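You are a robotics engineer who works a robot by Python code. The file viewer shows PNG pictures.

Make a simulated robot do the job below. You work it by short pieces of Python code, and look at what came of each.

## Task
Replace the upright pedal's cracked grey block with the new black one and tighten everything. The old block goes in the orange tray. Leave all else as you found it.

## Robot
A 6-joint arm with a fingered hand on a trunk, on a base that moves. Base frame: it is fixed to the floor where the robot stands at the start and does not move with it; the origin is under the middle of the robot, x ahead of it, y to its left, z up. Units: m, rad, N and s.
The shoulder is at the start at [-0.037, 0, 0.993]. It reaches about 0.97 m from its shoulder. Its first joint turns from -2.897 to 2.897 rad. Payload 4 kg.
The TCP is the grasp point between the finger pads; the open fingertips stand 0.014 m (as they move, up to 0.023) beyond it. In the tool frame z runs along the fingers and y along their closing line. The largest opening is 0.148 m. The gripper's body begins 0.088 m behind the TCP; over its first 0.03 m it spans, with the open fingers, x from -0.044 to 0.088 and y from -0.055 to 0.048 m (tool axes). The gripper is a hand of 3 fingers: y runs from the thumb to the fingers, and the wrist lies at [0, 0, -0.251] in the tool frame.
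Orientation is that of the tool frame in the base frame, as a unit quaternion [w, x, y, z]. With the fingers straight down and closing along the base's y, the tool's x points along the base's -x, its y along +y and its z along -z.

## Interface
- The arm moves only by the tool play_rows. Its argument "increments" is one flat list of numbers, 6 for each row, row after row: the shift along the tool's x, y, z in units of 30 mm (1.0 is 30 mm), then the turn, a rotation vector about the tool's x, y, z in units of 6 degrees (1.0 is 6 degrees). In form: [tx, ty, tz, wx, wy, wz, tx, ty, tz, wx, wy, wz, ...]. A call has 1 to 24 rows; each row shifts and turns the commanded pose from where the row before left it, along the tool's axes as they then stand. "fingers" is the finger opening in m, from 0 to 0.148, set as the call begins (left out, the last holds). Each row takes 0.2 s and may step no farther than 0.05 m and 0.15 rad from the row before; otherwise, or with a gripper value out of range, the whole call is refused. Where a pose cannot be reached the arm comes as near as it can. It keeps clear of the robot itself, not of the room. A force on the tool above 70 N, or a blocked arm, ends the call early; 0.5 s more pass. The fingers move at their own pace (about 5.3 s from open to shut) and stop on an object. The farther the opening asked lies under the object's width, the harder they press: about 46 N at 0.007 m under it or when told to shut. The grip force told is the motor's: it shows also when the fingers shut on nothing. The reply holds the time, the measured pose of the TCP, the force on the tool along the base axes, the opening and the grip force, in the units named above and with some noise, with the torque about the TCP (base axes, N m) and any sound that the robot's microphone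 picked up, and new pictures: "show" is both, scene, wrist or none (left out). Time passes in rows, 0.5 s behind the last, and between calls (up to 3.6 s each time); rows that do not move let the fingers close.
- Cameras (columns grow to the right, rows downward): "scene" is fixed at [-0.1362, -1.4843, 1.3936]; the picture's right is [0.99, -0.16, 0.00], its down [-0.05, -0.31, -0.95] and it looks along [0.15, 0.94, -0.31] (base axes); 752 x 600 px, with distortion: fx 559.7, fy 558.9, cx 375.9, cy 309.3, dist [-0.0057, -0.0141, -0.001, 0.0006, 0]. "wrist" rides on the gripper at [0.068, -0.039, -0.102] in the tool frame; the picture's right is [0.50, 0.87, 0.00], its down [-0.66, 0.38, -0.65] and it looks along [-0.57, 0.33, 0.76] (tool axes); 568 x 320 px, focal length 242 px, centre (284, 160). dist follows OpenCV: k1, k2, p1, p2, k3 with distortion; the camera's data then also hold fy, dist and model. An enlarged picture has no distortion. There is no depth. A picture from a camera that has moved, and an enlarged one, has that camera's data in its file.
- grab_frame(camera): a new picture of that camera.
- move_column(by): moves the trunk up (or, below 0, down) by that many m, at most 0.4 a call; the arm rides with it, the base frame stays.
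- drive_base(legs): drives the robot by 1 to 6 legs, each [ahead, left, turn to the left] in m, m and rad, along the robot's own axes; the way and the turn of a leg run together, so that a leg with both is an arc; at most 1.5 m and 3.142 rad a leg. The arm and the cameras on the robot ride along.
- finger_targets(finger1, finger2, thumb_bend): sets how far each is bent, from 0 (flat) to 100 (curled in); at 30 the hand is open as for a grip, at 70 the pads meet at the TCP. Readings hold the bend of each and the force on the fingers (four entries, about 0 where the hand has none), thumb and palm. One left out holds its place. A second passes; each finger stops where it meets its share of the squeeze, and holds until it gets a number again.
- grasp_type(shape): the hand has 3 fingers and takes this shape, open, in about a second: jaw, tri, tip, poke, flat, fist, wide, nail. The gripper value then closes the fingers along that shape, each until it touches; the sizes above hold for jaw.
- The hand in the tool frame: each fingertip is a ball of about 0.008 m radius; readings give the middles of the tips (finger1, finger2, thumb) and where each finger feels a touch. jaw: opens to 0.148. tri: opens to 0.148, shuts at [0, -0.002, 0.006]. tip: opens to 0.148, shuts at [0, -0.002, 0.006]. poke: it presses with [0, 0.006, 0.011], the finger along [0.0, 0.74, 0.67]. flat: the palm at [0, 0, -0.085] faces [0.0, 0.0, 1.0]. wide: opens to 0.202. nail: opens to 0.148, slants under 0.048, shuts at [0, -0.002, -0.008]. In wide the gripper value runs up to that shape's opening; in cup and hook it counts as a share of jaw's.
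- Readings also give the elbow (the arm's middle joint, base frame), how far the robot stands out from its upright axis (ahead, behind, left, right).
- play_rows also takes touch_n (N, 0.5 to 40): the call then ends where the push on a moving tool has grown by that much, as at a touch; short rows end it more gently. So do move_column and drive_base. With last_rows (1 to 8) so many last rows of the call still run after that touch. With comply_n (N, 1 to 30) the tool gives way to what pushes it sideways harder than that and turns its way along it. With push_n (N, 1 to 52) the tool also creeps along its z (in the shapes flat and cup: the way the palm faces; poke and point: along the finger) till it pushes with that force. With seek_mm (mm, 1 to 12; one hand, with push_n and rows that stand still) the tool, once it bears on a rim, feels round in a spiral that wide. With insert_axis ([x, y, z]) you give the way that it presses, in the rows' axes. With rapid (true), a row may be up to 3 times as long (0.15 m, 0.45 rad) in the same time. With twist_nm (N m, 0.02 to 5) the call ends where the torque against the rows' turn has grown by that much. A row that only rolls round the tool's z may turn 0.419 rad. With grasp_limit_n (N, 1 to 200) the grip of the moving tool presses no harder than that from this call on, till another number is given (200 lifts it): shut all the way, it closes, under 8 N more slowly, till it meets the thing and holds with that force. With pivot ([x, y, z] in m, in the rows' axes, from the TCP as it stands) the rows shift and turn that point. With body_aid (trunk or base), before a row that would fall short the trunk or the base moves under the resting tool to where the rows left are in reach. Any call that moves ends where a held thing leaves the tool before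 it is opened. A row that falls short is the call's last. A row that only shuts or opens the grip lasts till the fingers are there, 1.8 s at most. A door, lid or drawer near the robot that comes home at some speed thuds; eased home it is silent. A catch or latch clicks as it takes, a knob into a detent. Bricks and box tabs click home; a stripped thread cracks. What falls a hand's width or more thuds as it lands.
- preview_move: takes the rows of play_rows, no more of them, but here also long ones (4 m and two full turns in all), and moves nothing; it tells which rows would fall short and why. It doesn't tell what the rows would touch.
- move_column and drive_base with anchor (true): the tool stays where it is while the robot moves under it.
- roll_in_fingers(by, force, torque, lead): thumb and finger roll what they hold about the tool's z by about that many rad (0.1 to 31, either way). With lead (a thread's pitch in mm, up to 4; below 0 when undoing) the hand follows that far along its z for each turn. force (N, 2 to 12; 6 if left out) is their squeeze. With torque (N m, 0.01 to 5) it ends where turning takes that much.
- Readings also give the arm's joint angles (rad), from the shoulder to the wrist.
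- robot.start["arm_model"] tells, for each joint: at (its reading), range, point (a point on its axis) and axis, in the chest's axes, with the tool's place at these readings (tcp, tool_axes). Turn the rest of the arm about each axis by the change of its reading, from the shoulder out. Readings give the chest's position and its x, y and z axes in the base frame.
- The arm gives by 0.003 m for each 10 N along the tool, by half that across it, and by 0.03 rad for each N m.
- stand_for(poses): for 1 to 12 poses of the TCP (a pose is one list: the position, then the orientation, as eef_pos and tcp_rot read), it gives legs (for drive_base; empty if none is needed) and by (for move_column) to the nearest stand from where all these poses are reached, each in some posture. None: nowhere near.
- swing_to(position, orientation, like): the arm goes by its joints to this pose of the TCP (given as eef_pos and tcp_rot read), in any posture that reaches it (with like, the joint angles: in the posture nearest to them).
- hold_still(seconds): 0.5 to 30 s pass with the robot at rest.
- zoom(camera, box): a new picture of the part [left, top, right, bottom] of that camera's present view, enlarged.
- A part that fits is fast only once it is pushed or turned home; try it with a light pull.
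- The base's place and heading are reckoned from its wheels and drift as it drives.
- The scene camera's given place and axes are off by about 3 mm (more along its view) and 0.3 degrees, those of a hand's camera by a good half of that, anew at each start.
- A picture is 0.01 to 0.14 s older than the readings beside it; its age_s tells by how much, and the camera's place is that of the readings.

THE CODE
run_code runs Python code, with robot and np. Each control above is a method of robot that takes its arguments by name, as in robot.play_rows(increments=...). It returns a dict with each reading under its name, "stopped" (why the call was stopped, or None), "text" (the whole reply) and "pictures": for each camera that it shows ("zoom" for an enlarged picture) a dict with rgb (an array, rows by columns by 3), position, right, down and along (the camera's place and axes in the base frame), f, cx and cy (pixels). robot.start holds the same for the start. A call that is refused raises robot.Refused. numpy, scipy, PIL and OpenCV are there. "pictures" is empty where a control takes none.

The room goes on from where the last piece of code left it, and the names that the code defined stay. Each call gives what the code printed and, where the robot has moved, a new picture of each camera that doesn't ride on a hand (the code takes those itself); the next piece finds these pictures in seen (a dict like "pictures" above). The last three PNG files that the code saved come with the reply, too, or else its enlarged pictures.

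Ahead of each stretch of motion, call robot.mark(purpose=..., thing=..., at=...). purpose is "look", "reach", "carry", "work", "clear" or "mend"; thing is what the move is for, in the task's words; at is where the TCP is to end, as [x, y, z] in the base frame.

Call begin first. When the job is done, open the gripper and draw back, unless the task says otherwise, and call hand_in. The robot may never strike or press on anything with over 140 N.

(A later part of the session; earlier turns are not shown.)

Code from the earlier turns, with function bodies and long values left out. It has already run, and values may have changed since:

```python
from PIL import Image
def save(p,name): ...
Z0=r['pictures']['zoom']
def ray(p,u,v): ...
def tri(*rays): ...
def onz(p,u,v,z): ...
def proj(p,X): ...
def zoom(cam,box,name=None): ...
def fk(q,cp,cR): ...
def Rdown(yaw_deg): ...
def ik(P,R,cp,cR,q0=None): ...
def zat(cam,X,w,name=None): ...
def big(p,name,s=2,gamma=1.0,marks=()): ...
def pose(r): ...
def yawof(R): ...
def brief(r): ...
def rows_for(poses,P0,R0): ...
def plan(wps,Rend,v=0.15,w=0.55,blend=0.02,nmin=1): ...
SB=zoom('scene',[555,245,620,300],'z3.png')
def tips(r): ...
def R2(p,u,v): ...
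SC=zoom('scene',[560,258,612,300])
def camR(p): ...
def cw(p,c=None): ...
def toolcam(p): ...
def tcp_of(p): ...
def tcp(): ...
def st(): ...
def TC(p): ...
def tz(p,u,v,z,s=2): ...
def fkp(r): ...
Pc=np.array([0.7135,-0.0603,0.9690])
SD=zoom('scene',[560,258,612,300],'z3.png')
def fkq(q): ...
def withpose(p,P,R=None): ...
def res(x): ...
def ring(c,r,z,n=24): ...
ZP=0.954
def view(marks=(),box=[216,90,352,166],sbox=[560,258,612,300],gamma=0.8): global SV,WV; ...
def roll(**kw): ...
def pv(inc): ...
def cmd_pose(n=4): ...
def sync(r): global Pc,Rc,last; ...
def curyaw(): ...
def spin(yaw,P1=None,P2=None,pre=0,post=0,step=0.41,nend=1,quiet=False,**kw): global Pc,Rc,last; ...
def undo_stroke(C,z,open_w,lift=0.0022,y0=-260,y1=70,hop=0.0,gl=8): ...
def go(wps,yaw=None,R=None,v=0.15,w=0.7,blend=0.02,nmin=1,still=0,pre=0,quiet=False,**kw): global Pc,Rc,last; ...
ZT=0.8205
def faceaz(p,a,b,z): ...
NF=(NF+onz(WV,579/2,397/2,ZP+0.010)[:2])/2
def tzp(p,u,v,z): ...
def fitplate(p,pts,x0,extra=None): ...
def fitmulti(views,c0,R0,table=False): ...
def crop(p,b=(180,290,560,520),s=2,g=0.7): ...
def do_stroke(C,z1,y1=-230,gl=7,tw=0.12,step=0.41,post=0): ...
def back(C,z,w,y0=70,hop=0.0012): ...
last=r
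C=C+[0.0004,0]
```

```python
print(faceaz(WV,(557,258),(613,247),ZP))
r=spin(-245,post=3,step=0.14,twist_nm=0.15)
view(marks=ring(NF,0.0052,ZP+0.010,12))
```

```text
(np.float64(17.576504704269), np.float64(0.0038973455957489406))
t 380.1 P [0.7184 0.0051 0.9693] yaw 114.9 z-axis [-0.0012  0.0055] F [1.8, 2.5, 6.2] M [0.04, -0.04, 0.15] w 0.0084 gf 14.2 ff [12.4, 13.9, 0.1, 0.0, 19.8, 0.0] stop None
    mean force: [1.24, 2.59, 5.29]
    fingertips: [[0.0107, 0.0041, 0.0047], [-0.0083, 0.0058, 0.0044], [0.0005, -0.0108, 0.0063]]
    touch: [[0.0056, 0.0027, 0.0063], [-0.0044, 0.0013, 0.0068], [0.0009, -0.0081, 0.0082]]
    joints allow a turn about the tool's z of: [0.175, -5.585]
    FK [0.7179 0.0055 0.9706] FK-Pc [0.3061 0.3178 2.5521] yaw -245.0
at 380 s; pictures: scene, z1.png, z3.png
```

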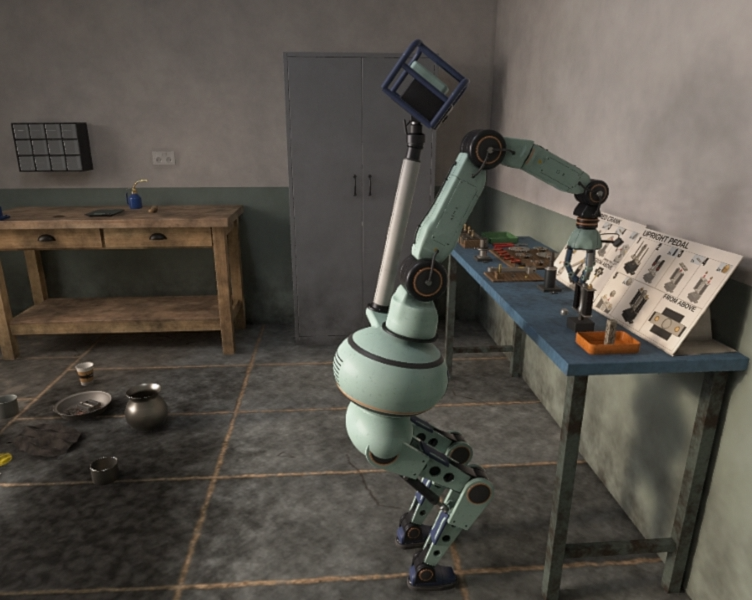

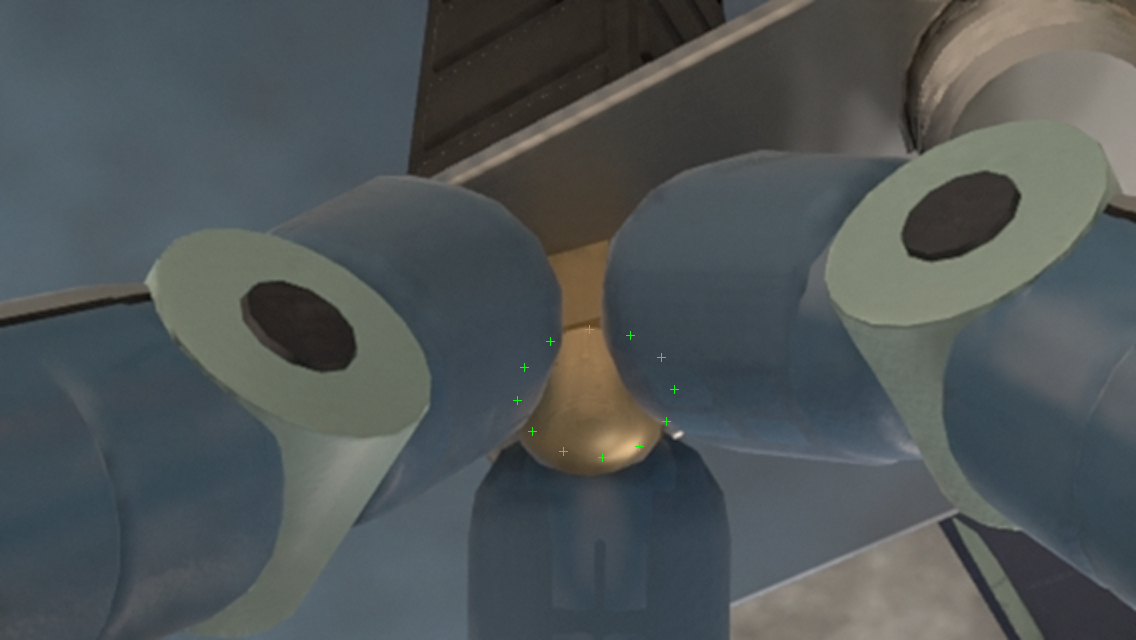

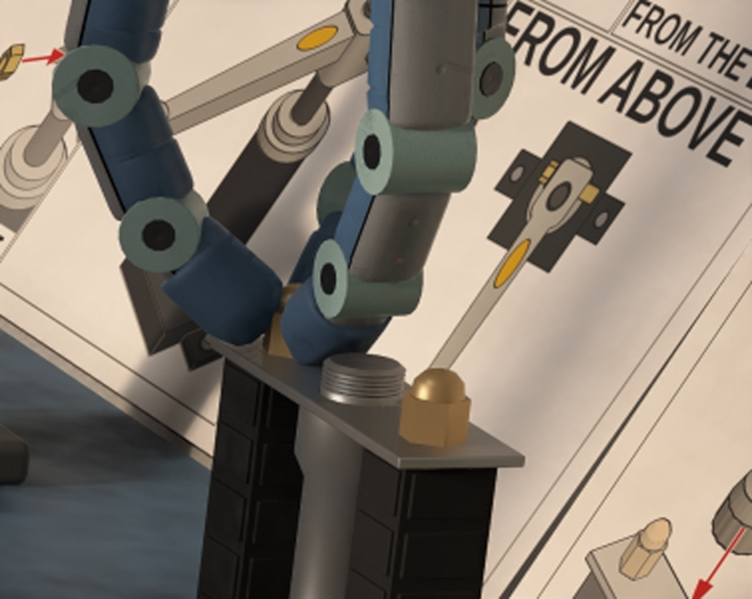

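```python
print(faceaz(WV,(548,255),(609,239),ZP))
Zn=zoom('scene',[545,272,620,337]);Sn=zoom('scene',[560,258,612,300]);SBn=zoom('scene',[555,245,620,300])
def edge_y(p,x0,x1,y0,y1):
    im=np.asarray(p['rgb']).astype(float)[y0:y1,x0:x1,2].mean(1)
    g=np.abs(np.diff(im));k=g.argmax();lo,hi=max(k-3,0),k+4
    w=g[lo:hi]-0.15*g[k];w=np.clip(w,0,None)
    return y0+0.5+(np.arange(lo,lo+len(w))*w).sum()/w.sum()
for nm,a,b,box,sc in [('Z0',Z0,Zn,(441,453,100,116),3.0),('SC',SC,Sn,(428,440,358,378),4.75),('SB',SB,SBn,(402,414,414,430),3.6)]:
    ya,yb_=edge_y(a,*box),edge_y(b,*box);print(nm,ya,yb_,'now lower by mm',(yb_-ya)/sc)
print('after 23deg loosen',edge_y(SD,430,446,358,378) , edge_y(Sn,430,446,358,378))
print('ref',edge_y(Z0,470,495,156,167),edge_y(Zn,470,495,156,167),edge_y(SC,170,200,225,245),edge_y(Sn,170,200,225,245))
Image.fromarray(np.hstack([crop(Z0,(410,95,485,170),8),crop(Zn,(410,95,485,170),8)])).save('c.png')
```

```text
(np.float64(-18.242417441873826), np.float64(0.0043443143400024))
Z0 108.19533485975958 108.57638933095677 now lower by mm 0.12701815706572953
SC 367.44668787166364 367.64744801512285 now lower by mm 0.04226529335983287
SB 422.1928738235086 422.35348926873155 now lower by mm 0.044615401450821913
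after 23deg loosen 368.06505295007565 367.75009556574923
ref 165.0199673261935 165.17500940910801 226.44082840236686 226.79832572298326
at 380 s; pictures: c.png
```

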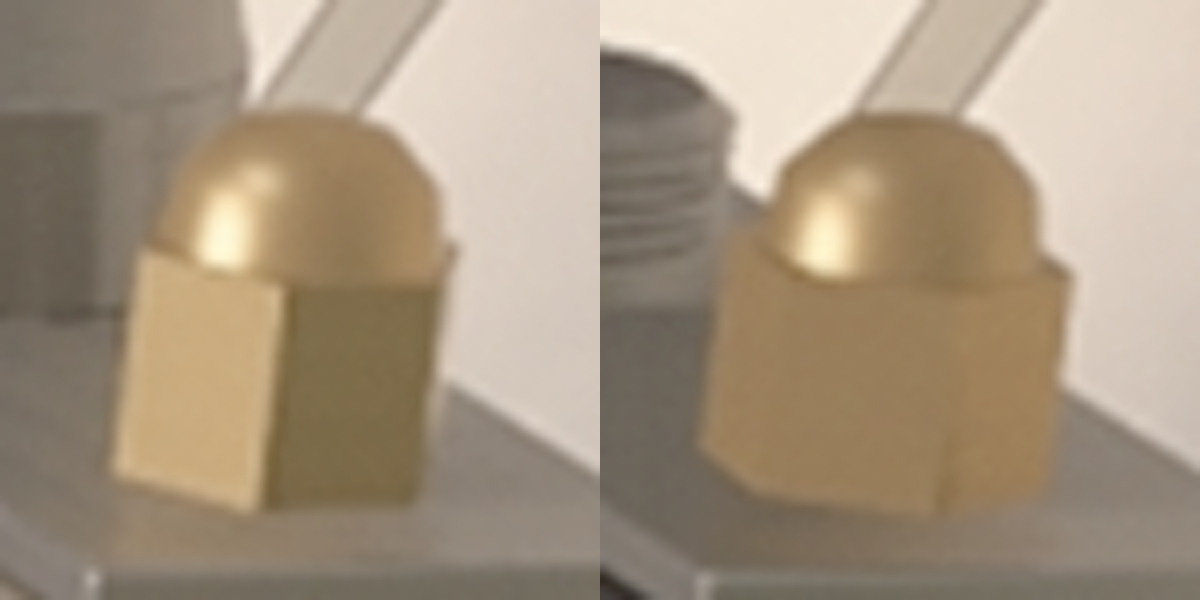

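```python
robot.mark(purpose='clear',thing="far cap nut",at=[*NF,0.995])
go([[*C,0.995]],yaw=-225,pre=3,v=0.06,fingers=0.022,grasp_limit_n=8)
CAPP=np.array([0.7345,0.1105])
robot.mark(purpose='reach',thing="dust cap",at=[*CAPP,0.839])
go([[0.733,0.107,0.998],[*CAPP,0.858]],yaw=-80,blend=0.06,v=0.15,w=0.72,fingers=0.034)
view(box=[200,60,368,155],marks=ring(CAPP,0.0105,ZT+0.014))
Zn=zoom('scene',[545,272,620,337])
print(edge_y(Z0,351,362,46,62),edge_y(Zn,351,362,46,62))
```

```text
t 383.2 P [0.7161 0.0063 0.996 ] yaw 135.1 z-axis [0.0026 0.0011] F [-0.7, 0.2, 0.8] M [-0.02, 0.03, -0.02] w 0.0208 gf 0.1 ff [0.0, 0.0, 0.1, 0.0, 0.1, 0.0] stop None
    fingertips: [[0.0161, 0.0095, 0.0062], [-0.0162, 0.0092, 0.0059], [0.0004, -0.0191, 0.006]]
    joints allow a turn about the tool's z of: [0.524, -5.236]
    FK [0.7173 0.0055 0.9964] FK-Pc [-0.3268  0.2638  1.4098]
t 388.2 P [0.7357 0.1104 0.8598] yaw -80.0 z-axis [0.0028 0.0002] F [0.2, 0.7, 0.7] M [-0.01, -0.03, 0.0] w 0.0318 gf 0.0 ff [0.0, 0.0, 0.0, 0.0, 0.0, 0.0] stop None
    fingertips: [[0.0227, 0.012, 0.0058], [-0.0213, 0.0113, 0.0062], [-0.0001, -0.0245, 0.0061]]
    joints allow a turn about the tool's z of: [2.793, -2.967]
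    FK [0.7353 0.1109 0.8599] FK-Pc [0.8459 0.3542 1.8755]
53.67003435625691 53.1648965902739
at 388 s; pictures: scene, z1.png, z3.png
```

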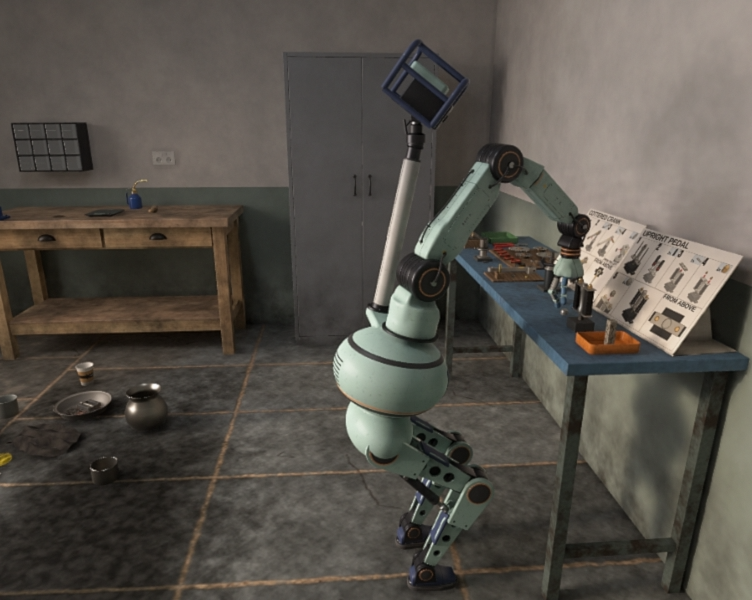

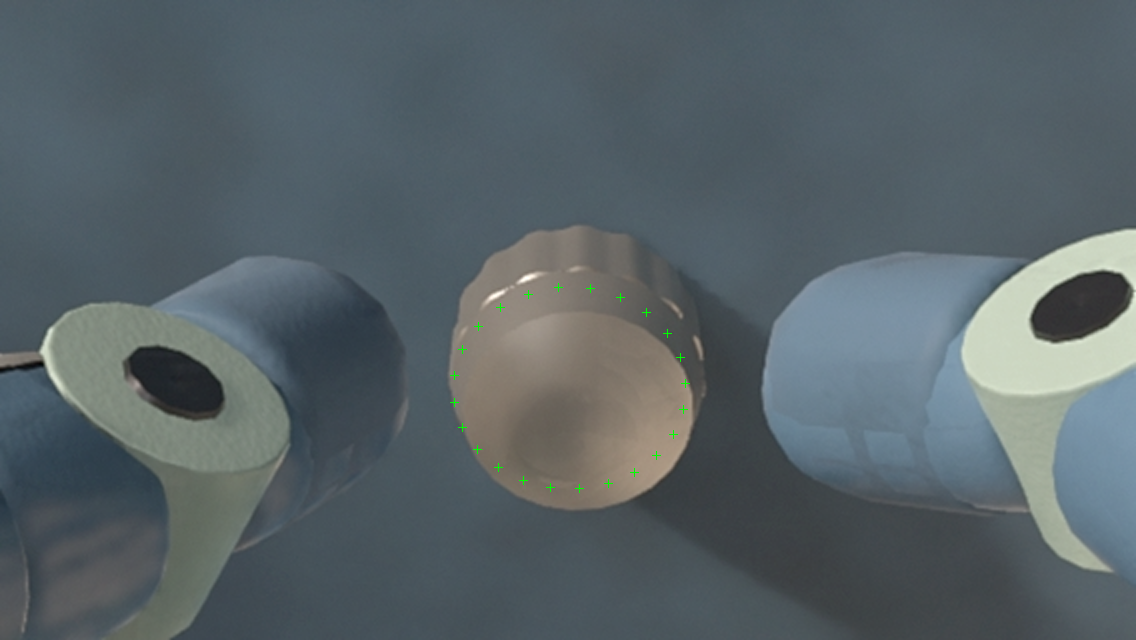

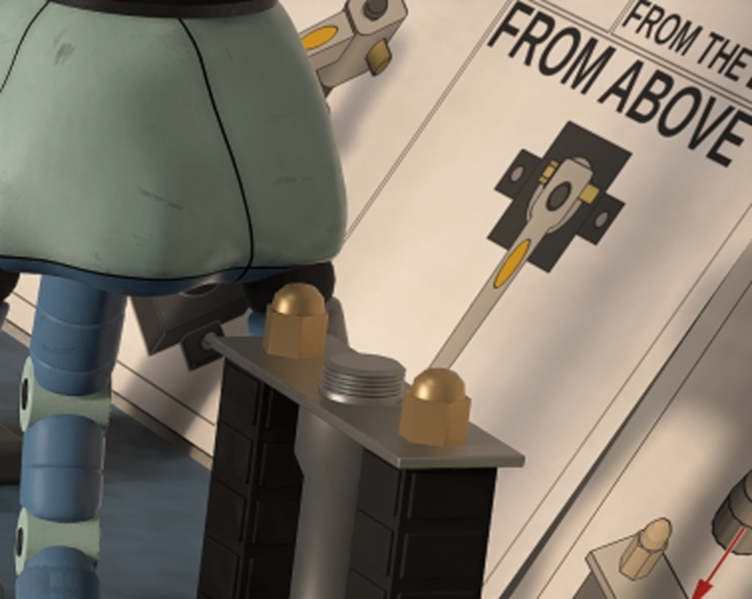

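```python
n=onz(WV,575/2,410/2,ZT+0.014)[:2];print(n)
G=n-[0.0005,0.0002]
r=go([[*G,0.8385]],yaw=-70,v=0.03,fingers=0.03)
r=robot.play_rows(increments=[0.0]*6*2,fingers=0.0,grasp_limit_n=8);last=r;brief(r)
view(box=[200,80,368,175],sbox=[535,285,595,333])
```

```text
[0.7361 0.1094]
t 389.5 P [0.7358 0.1074 0.8399] yaw -70.0 z-axis [0.0011 0.0016] F [-0.4, -0.8, 0.1] M [0.02, -0.02, 0.0] w 0.0286 gf 0.0 ff [0.0, 0.0, 0.0, 0.1, 0.0, 0.0] stop None
    fingertips: [[0.0192, 0.011, 0.0057], [-0.0202, 0.012, 0.0062], [0.0007, -0.0224, 0.006]]
    joints allow a turn about the tool's z of: [2.967, -2.793]
    FK [0.7361 0.1078 0.8404] FK-Pc [ 0.5485 -1.403   1.8867]
t 390.7 P [0.7357 0.1075 0.8399] yaw -70.0 z-axis [0.0011 0.0016] F [0.8, 0.4, 0.1] M [-0.01, 0.03, -0.06] w 0.0173 gf 5.5 ff [5.2, 4.8, 0.0, 0.0, 4.7, 0.0] stop None
    mean force: [0.02, -0.08, 0.22]
    fingertips: [[0.0145, 0.0093, 0.0052], [-0.015, 0.0079, 0.007], [0.0005, -0.0163, 0.0063]]
    touch: [[0.0099, 0.0063, 0.0068], [-0.0099, 0.0058, 0.0084], [0.0002, -0.0098, 0.0067]]
    joints allow a turn about the tool's z of: [2.967, -2.793]
at 391 s; pictures: scene, z1.png, z3.png
```

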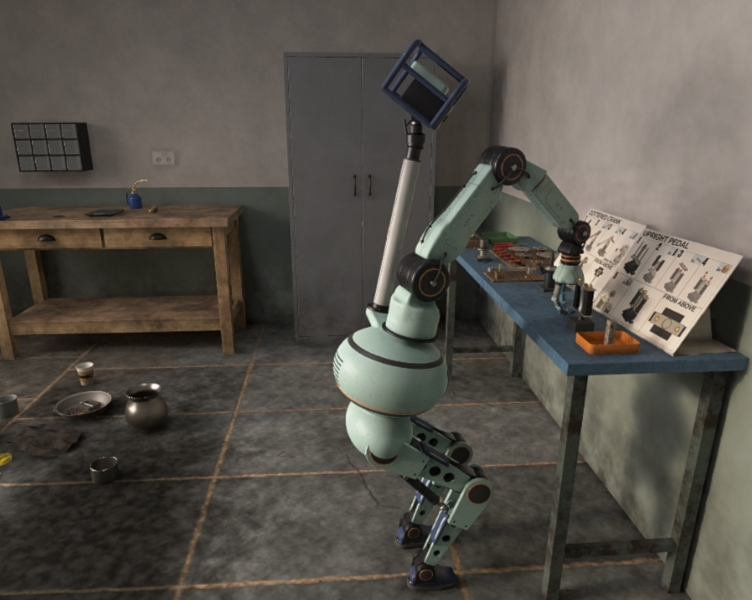

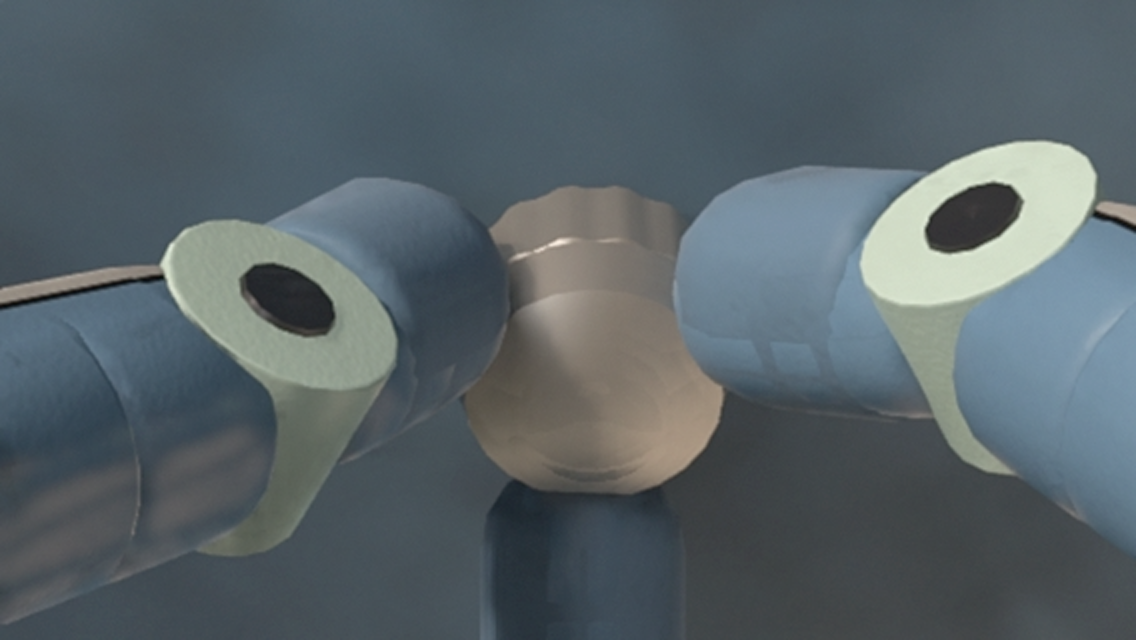

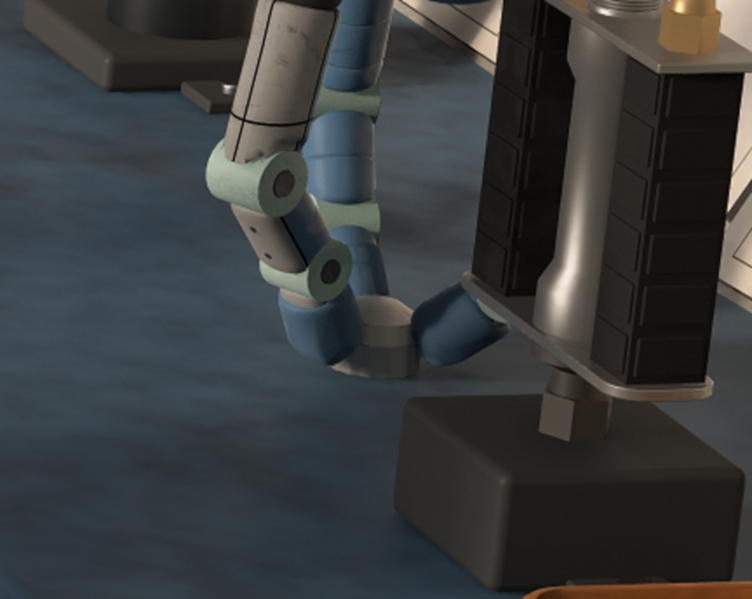

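```python
CC=np.array([0.7146,-0.0274])
robot.mark(purpose='carry',thing="dust cap",at=[*CC,0.9765])
r=go([[Pc[0],Pc[1],1.005],[*CC,1.008],[*CC,0.992]],yaw=70,blend=0.06,v=0.12,w=0.7)
view(box=[200,60,368,175],marks=ring(CC,0.0066,ZP+0.007,12))
```

```text
t 395.8 P [ 0.7137 -0.0287  0.989 ] yaw 70.0 z-axis [-0.0005 -0.0028] F [-1.0, -0.4, 0.2] M [0.01, 0.01, 0.0] w 0.0173 gf 8.0 ff [6.9, 6.8, 0.0, 0.0, 7.1, 0.1] stop None
    fingertips: [[0.0142, 0.008, 0.0059], [-0.015, 0.0079, 0.007], [0.0005, -0.0163, 0.0063]]
    touch: [[0.0093, 0.0059, 0.0064], [-0.01, 0.0051, 0.0073], [0.0, -0.0099, 0.0068]]
    joints allow a turn about the tool's z of: [5.76, 0.0]
    FK [ 0.7145 -0.0285  0.991 ] FK-Pc [-0.0997 -1.0789 -1.0095]
at 396 s; pictures: scene, z1.png, z3.png
```

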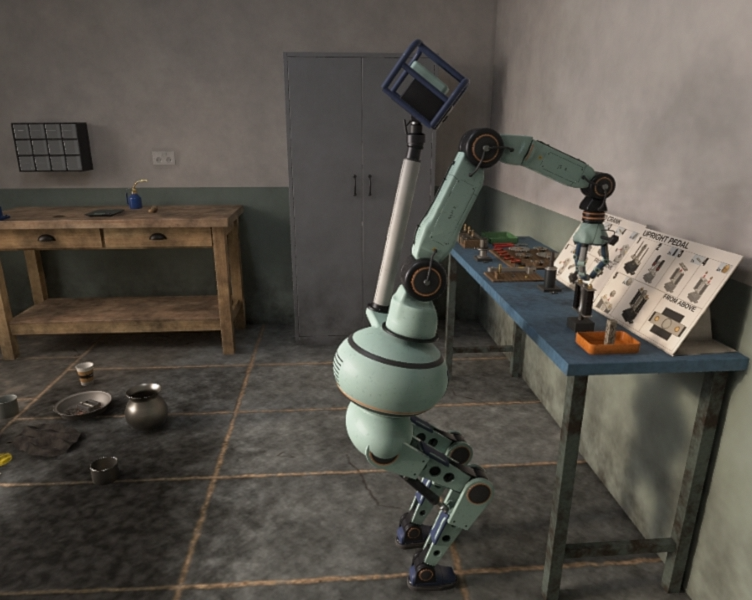

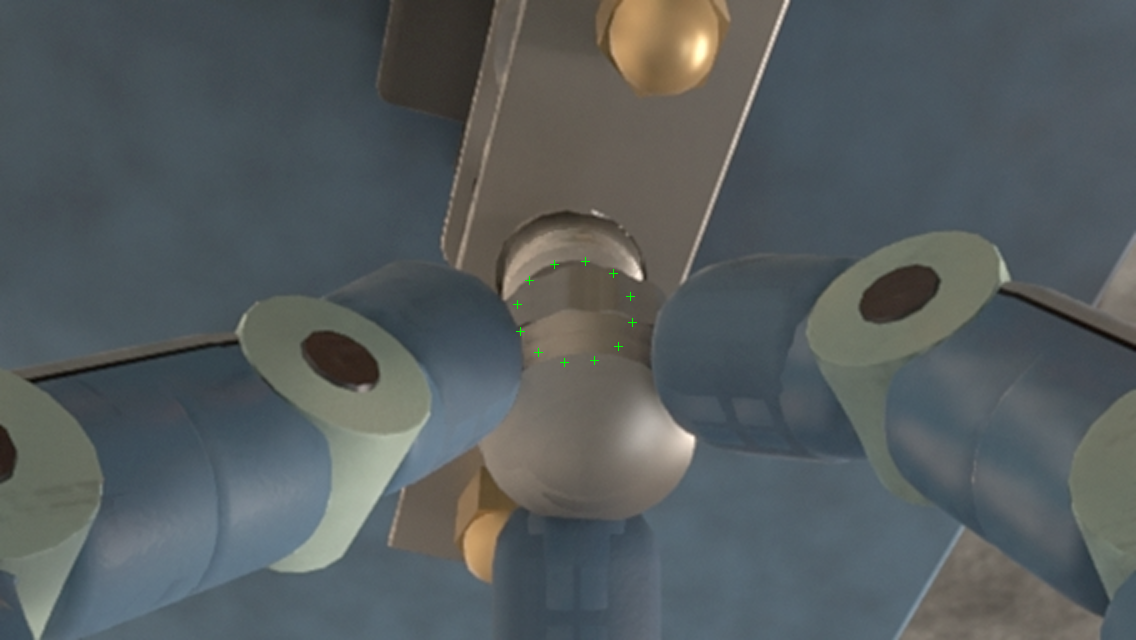

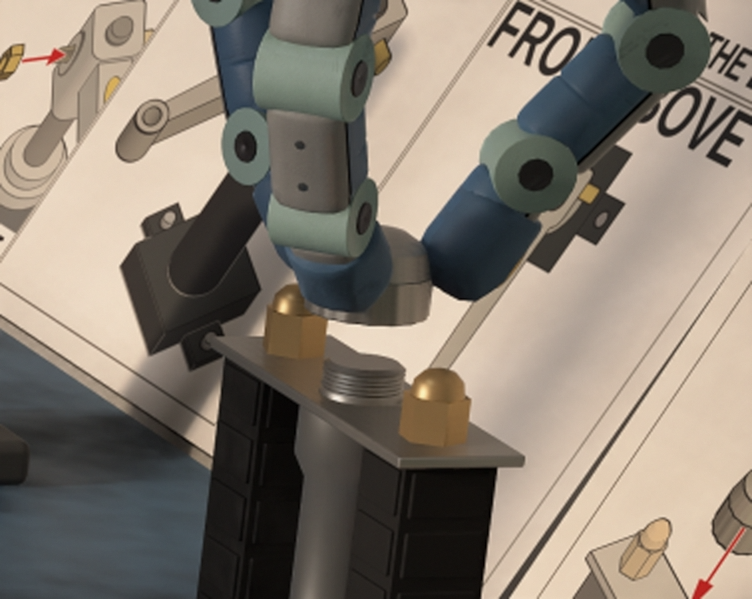

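```python
z0=fkp(last)[2]
n=onz(WV,588/2,436/2,z0-0.0056);print(n,(CC-n[:2])*1000)
d=(CC-n[:2])*0.75
r=go([[Pc[0]+d[0],Pc[1]+d[1],0.986],[Pc[0]+d[0],Pc[1]+d[1],0.972]],v=0.012,blend=0.002,touch_n=2.5)
view(box=[200,80,368,175],marks=ring(CC,0.0105,ZP+0.017))
```

```text
[ 0.7135 -0.0282  0.9854] [1.0679 0.7608]
t 398.3 P [ 0.7159 -0.0271  0.9753] yaw 70.2 z-axis [0. 0.] F [0.4, -0.4, 1.4] M [0.02, -0.03, 0.0] w 0.0176 gf 8.0 ff [7.0, 7.6, 0.0, 0.0, 7.7, 0.0] stop stopped in row 10: the force on the tool changed by as much as was asked; the commanded pose now lies on the row's line, as far along as the tool got
    fingertips: [[0.0142, 0.008, 0.0059], [-0.0139, 0.0076, 0.0051], [0.0005, -0.0163, 0.0063]]
    touch: [[0.0101, 0.0066, 0.0073], [-0.0095, 0.0049, 0.0073], [-0.0005, -0.0102, 0.0079]]
    joints allow a turn about the tool's z of: [5.76, 0.0]
    stopped in row 10: the force on the tool changed by as much as was asked; the commanded pose now lies on the row's line, as far along as the tool got
    FK [ 0.716  -0.0278  0.9766] FK-Pc [ 0.4662 -0.8634  0.7287]
at 398 s; pictures: scene, z1.png, z3.png
```

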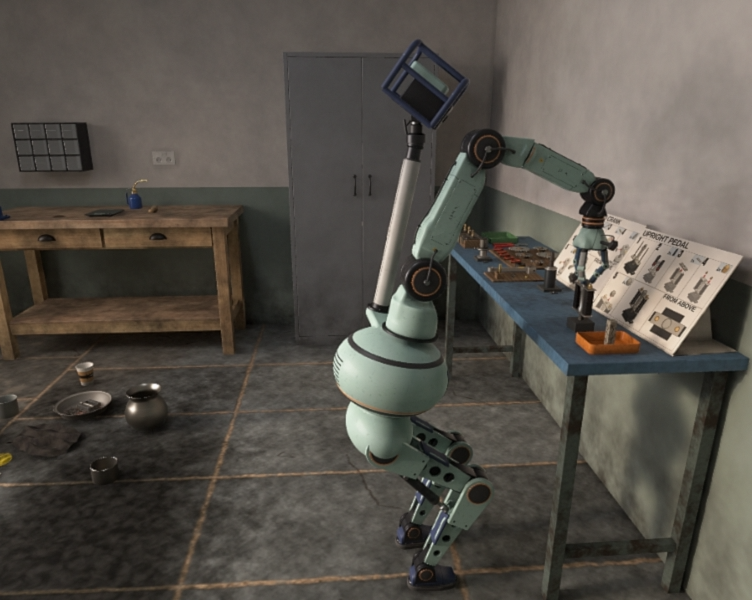

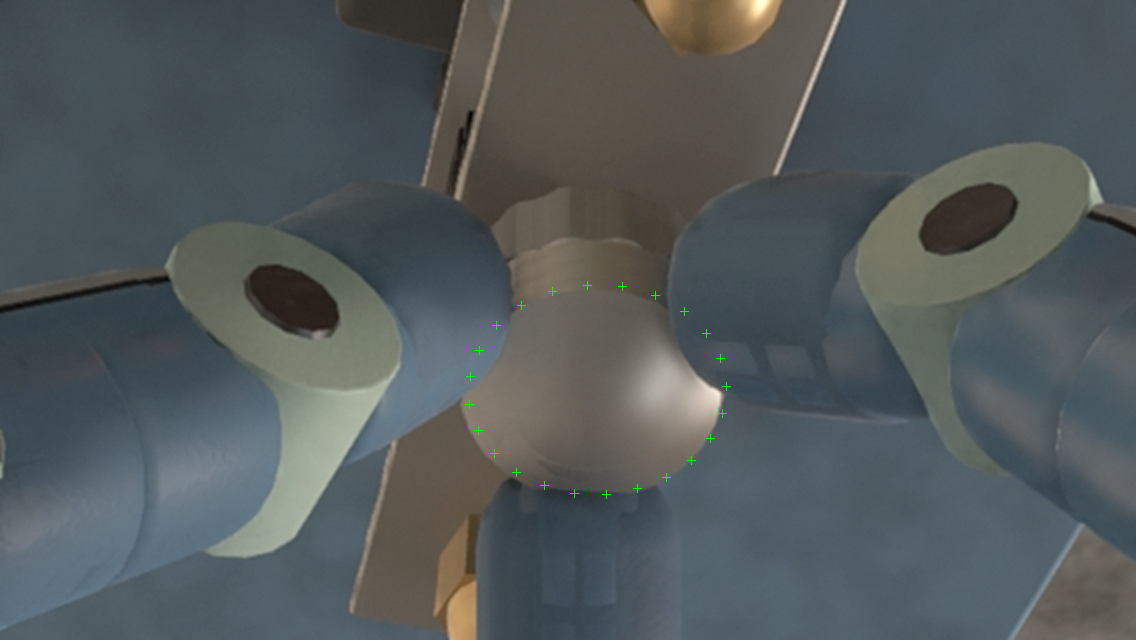

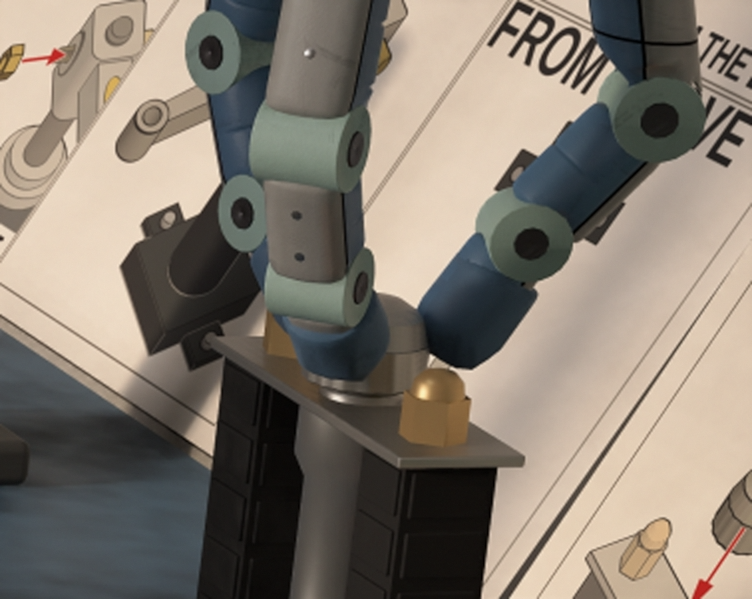

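```python
robot.mark(purpose='work',thing="dust cap",at=[*CC,0.974])
C=np.array([0.7151,-0.0272]);z=Pc[2]
r=spin(-260,P1=[*C,z-0.0006],P2=[*C,z-0.001],post=2,twist_nm=0.15)
def backc(z,y0=70): return spin(y0,P1=[*C,z+0.005],P2=[*C,z],pre=1,nend=2,fingers=0.028,quiet=True)
if not r['stopped']:
    backc(0.9752);zoom('scene',[560,258,612,300],'z2.png')
    r=do_stroke(C,0.9745,y1=-260,gl=8,tw=0.15)
if not r['stopped']: backc(0.9747)
view(box=[200,80,368,175],marks=ring(CC,0.0105,ZP+0.0152));brief(last);print(fkp(last))
```

```text
t 402.0 P [ 0.7168 -0.0272  0.9747] yaw 99.9 z-axis [ 0.0031 -0.0026] F [0.9, -3.9, 1.0] M [-0.01, 0.02, 0.01] w 0.0178 gf 8.3 ff [8.9, 5.9, 0.0, 0.0, 7.5, 0.0] stop None
    mean force: [0.74, -3.46, 1.04]
    fingertips: [[0.0142, 0.008, 0.0059], [-0.0142, 0.0086, 0.0051], [-0.0002, -0.0156, 0.0057]]
    touch: [[0.011, 0.0053, 0.0082], [-0.0088, 0.0065, 0.0079], [0.0001, -0.0099, 0.0077]]
    joints allow a turn about the tool's z of: [0.0, -5.76]
    FK [ 0.7163 -0.0272  0.9766] FK-Pc [1.155  0.0093 1.6819] yaw -260.0
t 411.4 P [ 0.7141 -0.027   0.9737] yaw 99.8 z-axis [0.0026 0.0031] F [-2.0, -1.8, 0.4] M [-0.04, 0.03, 0.04] w 0.0182 gf 8.0 ff [7.7, 7.4, 0.0, 0.0, 6.5, 0.0] stop None
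    fingertips: [[0.0141, 0.0084, 0.0055], [-0.0129, 0.0083, 0.0043], [-0.0007, -0.0158, 0.0044]]
    touch: [[0.0103, 0.0051, 0.0068], [-0.0097, 0.0045, 0.007], [0.0, -0.0113, 0.0066]]
    joints allow a turn about the tool's z of: [0.0, -5.76]
    FK [ 0.7151 -0.0274  0.9754] FK-Pc [ 0.0192 -0.227   0.9   ] yaw -260.0
t 416.1 P [ 0.714  -0.0261  0.9737] yaw 69.8 z-axis [-0.0051  0.0038] F [0.3, -0.6, 1.0] M [0.02, 0.02, -0.01] w 0.0282 gf 0.0 ff [0.1, 1.4, 0.0, 0.0, 0.0, 0.0] stop None
    fingertips: [[0.0187, 0.0121, 0.0064], [-0.0175, 0.0106, 0.0049], [0.0004, -0.022, 0.0059]]
    touch: [-, [-0.025, 0.0086, 0.0111], -]
    joints allow a turn about the tool's z of: [5.76, 0.0]
[ 0.7155 -0.0267  0.9752]
at 416 s; pictures: scene, z2.png, z1.png, z3.png
```

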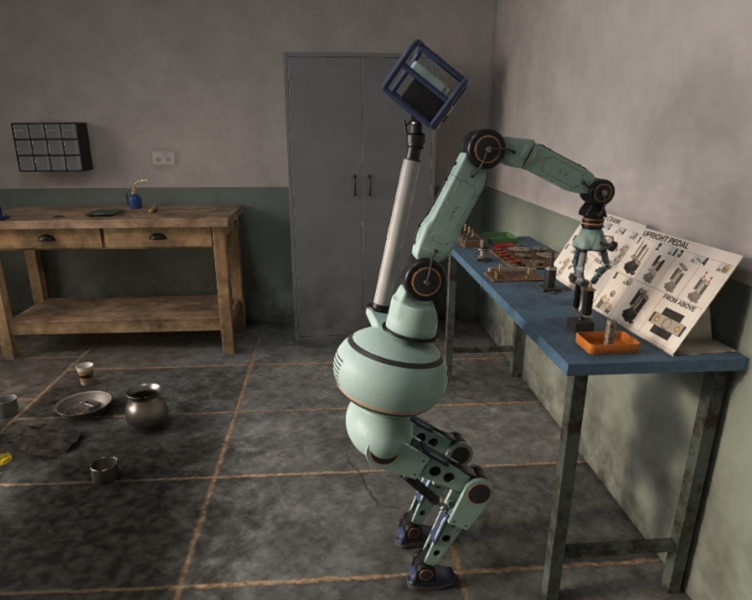

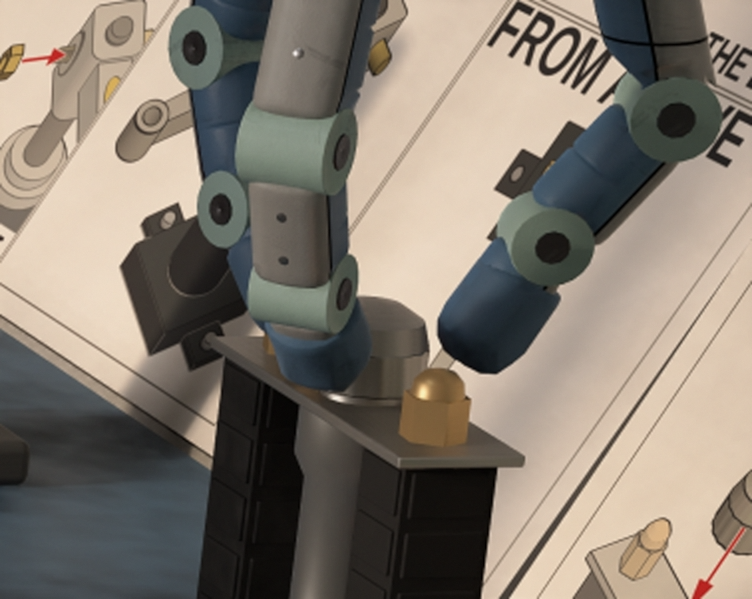

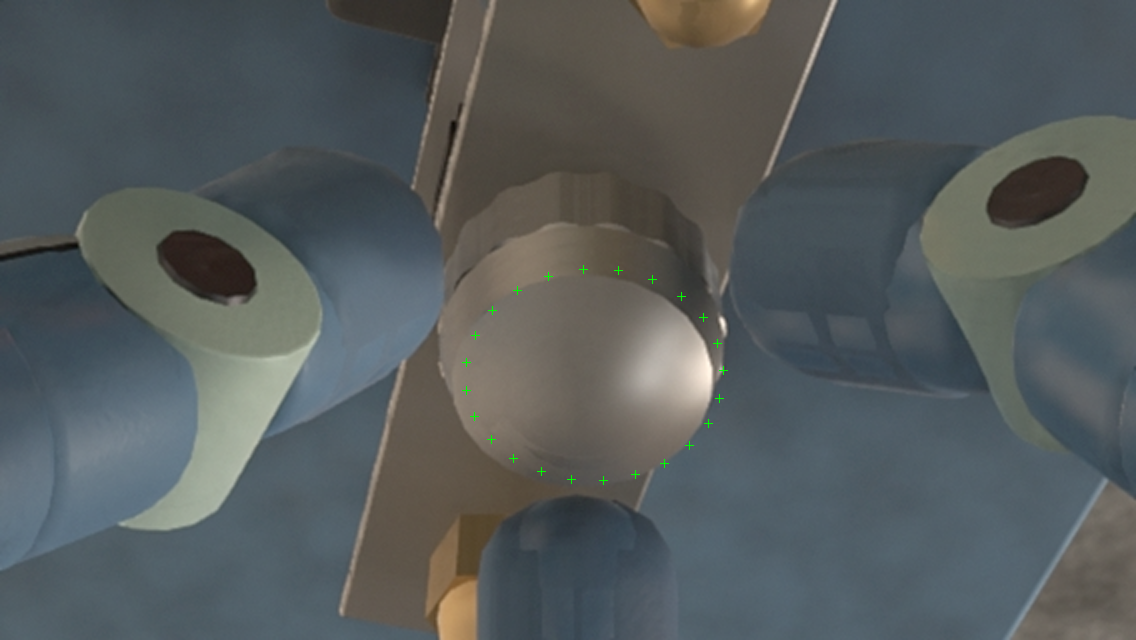

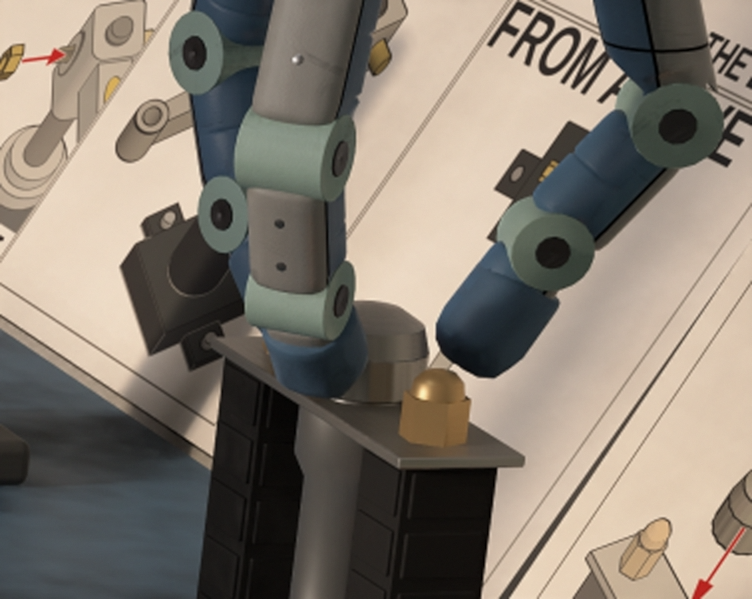

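```python
r=do_stroke(C,0.9743,y1=-260,gl=8,tw=0.15)
if not r['stopped']:
    backc(0.9744,y0=25);zoom('scene',[560,258,612,300],'z2.png')
    r=spin(-125,P1=[*C,0.9740],pre=2,post=2,step=0.16,fingers=0.0,grasp_limit_n=13,twist_nm=0.18)
view(box=[200,80,368,175],marks=ring(CC,0.0105,ZP+0.014))
```

```text
t 420.8 P [ 0.7137 -0.0266  0.9735] yaw 99.6 z-axis [-0.0026 -0.0031] F [-0.8, -2.0, 0.3] M [-0.01, -0.05, 0.02] w 0.018 gf 8.0 ff [7.5, 6.1, 0.0, 0.0, 7.9, 0.0] stop None
    fingertips: [[0.0134, 0.0076, 0.0059], [-0.013, 0.008, 0.0051], [0.0002, -0.0171, 0.0058]]
    touch: [[0.0108, 0.0057, 0.0075], [-0.0084, 0.0054, 0.0074], [0.0008, -0.0113, 0.0079]]
    joints allow a turn about the tool's z of: [0.0, -5.76]
    FK [ 0.7148 -0.0265  0.9753] FK-Pc [-0.2721  0.6788  0.9664] yaw -260.0
t 430.0 P [ 0.7149 -0.028   0.9748] yaw -125.2 z-axis [ 0.0018 -0.0036] F [1.0, 0.0, 0.5] M [0.01, 0.0, 0.07] w 0.0184 gf 12.5 ff [11.0, 9.9, 0.1, 0.0, 10.8, 0.0] stop None
    mean force: [1.43, -0.86, 2.01]
    fingertips: [[0.0128, 0.007, 0.005], [-0.0143, 0.0076, 0.005], [-0.0001, -0.0155, 0.0053]]
    touch: [[0.0089, 0.0038, 0.0062], [-0.009, 0.0047, 0.0067], [0.0003, -0.0108, 0.0057]]
    joints allow a turn about the tool's z of: [2.443, -3.491]
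    FK [ 0.7159 -0.0277  0.975 ] FK-Pc [ 0.7615 -0.4925  0.9835] yaw -125.0
at 430 s; pictures: scene, z2.png, z1.png, z3.png
```

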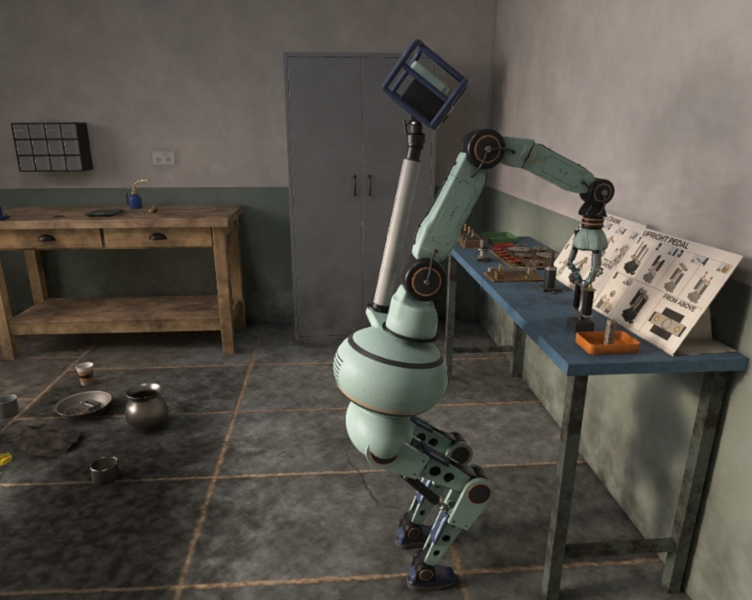

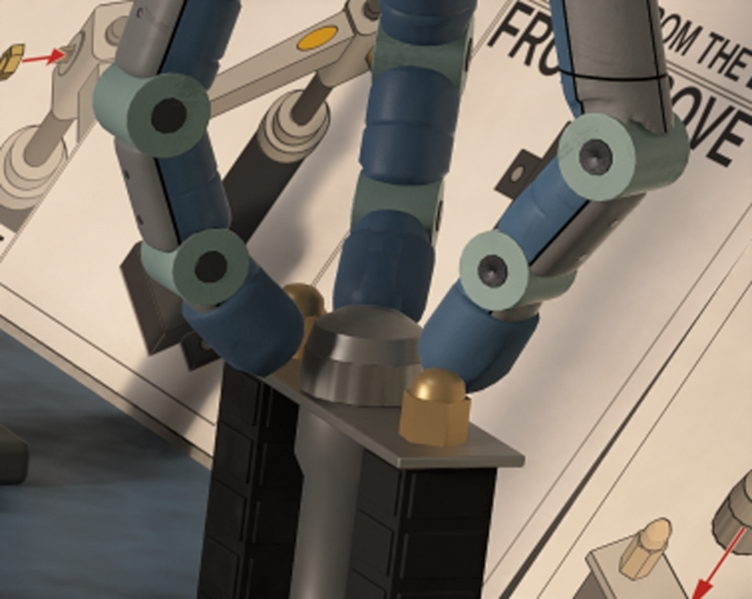

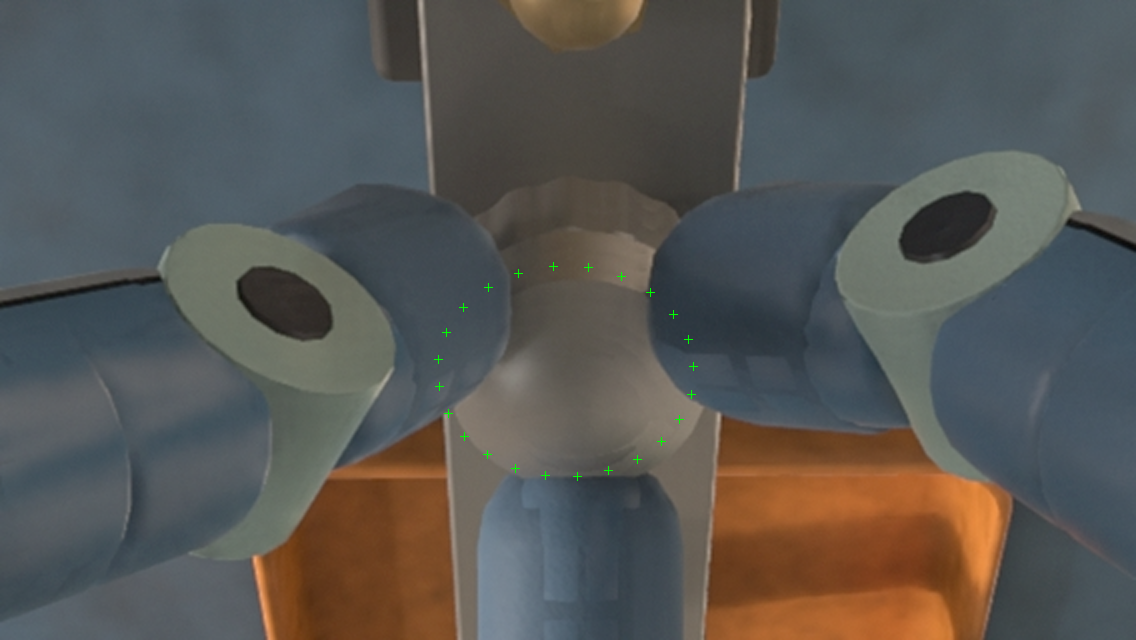

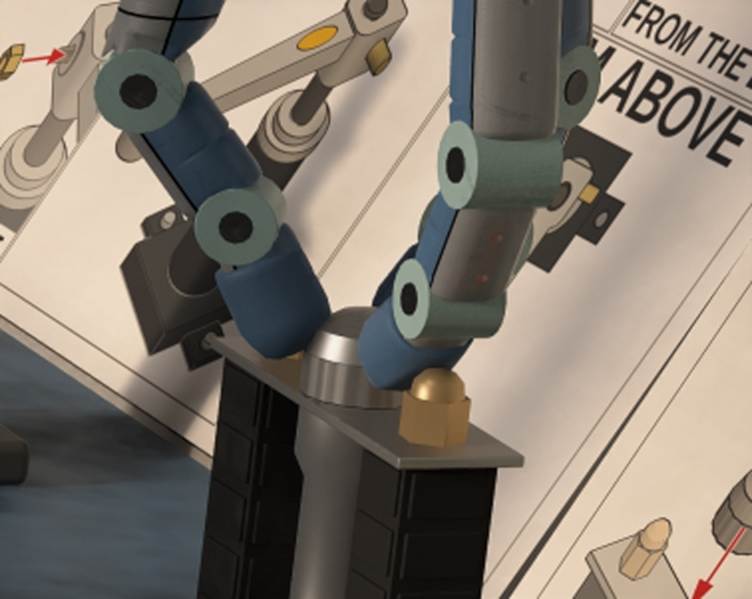

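```python
r=spin(-215,post=3,step=0.12,twist_nm=0.13)
view(box=[200,80,368,175],marks=ring(CC,0.0105,ZP+0.014))
```

```text
t 433.2 P [ 0.7154 -0.0283  0.9778] yaw 144.7 z-axis [ 0.0026 -0.005 ] F [0.9, -2.4, 9.6] M [-0.05, 0.01, 0.07] w 0.0197 gf 5.4 ff [5.5, 5.6, 0.1, 0.1, 3.0, 0.0] stop None
    mean force: [0.68, -3.3, 8.75]
    fingertips: [[0.0141, 0.0022, 0.0041], [-0.0082, 0.0115, 0.0035], [-0.0002, -0.0117, 0.0034]]
    touch: [[0.0094, 0.0034, 0.0109], [-0.008, 0.0078, 0.0113], [-0.0017, -0.0092, 0.008]]
    joints allow a turn about the tool's z of: [0.873, -5.061]
    FK [ 0.7156 -0.0276  0.9777] FK-Pc [ 0.532  -0.3952  3.7014] yaw -215.0
at 433 s; pictures: scene, z1.png, z3.png
```

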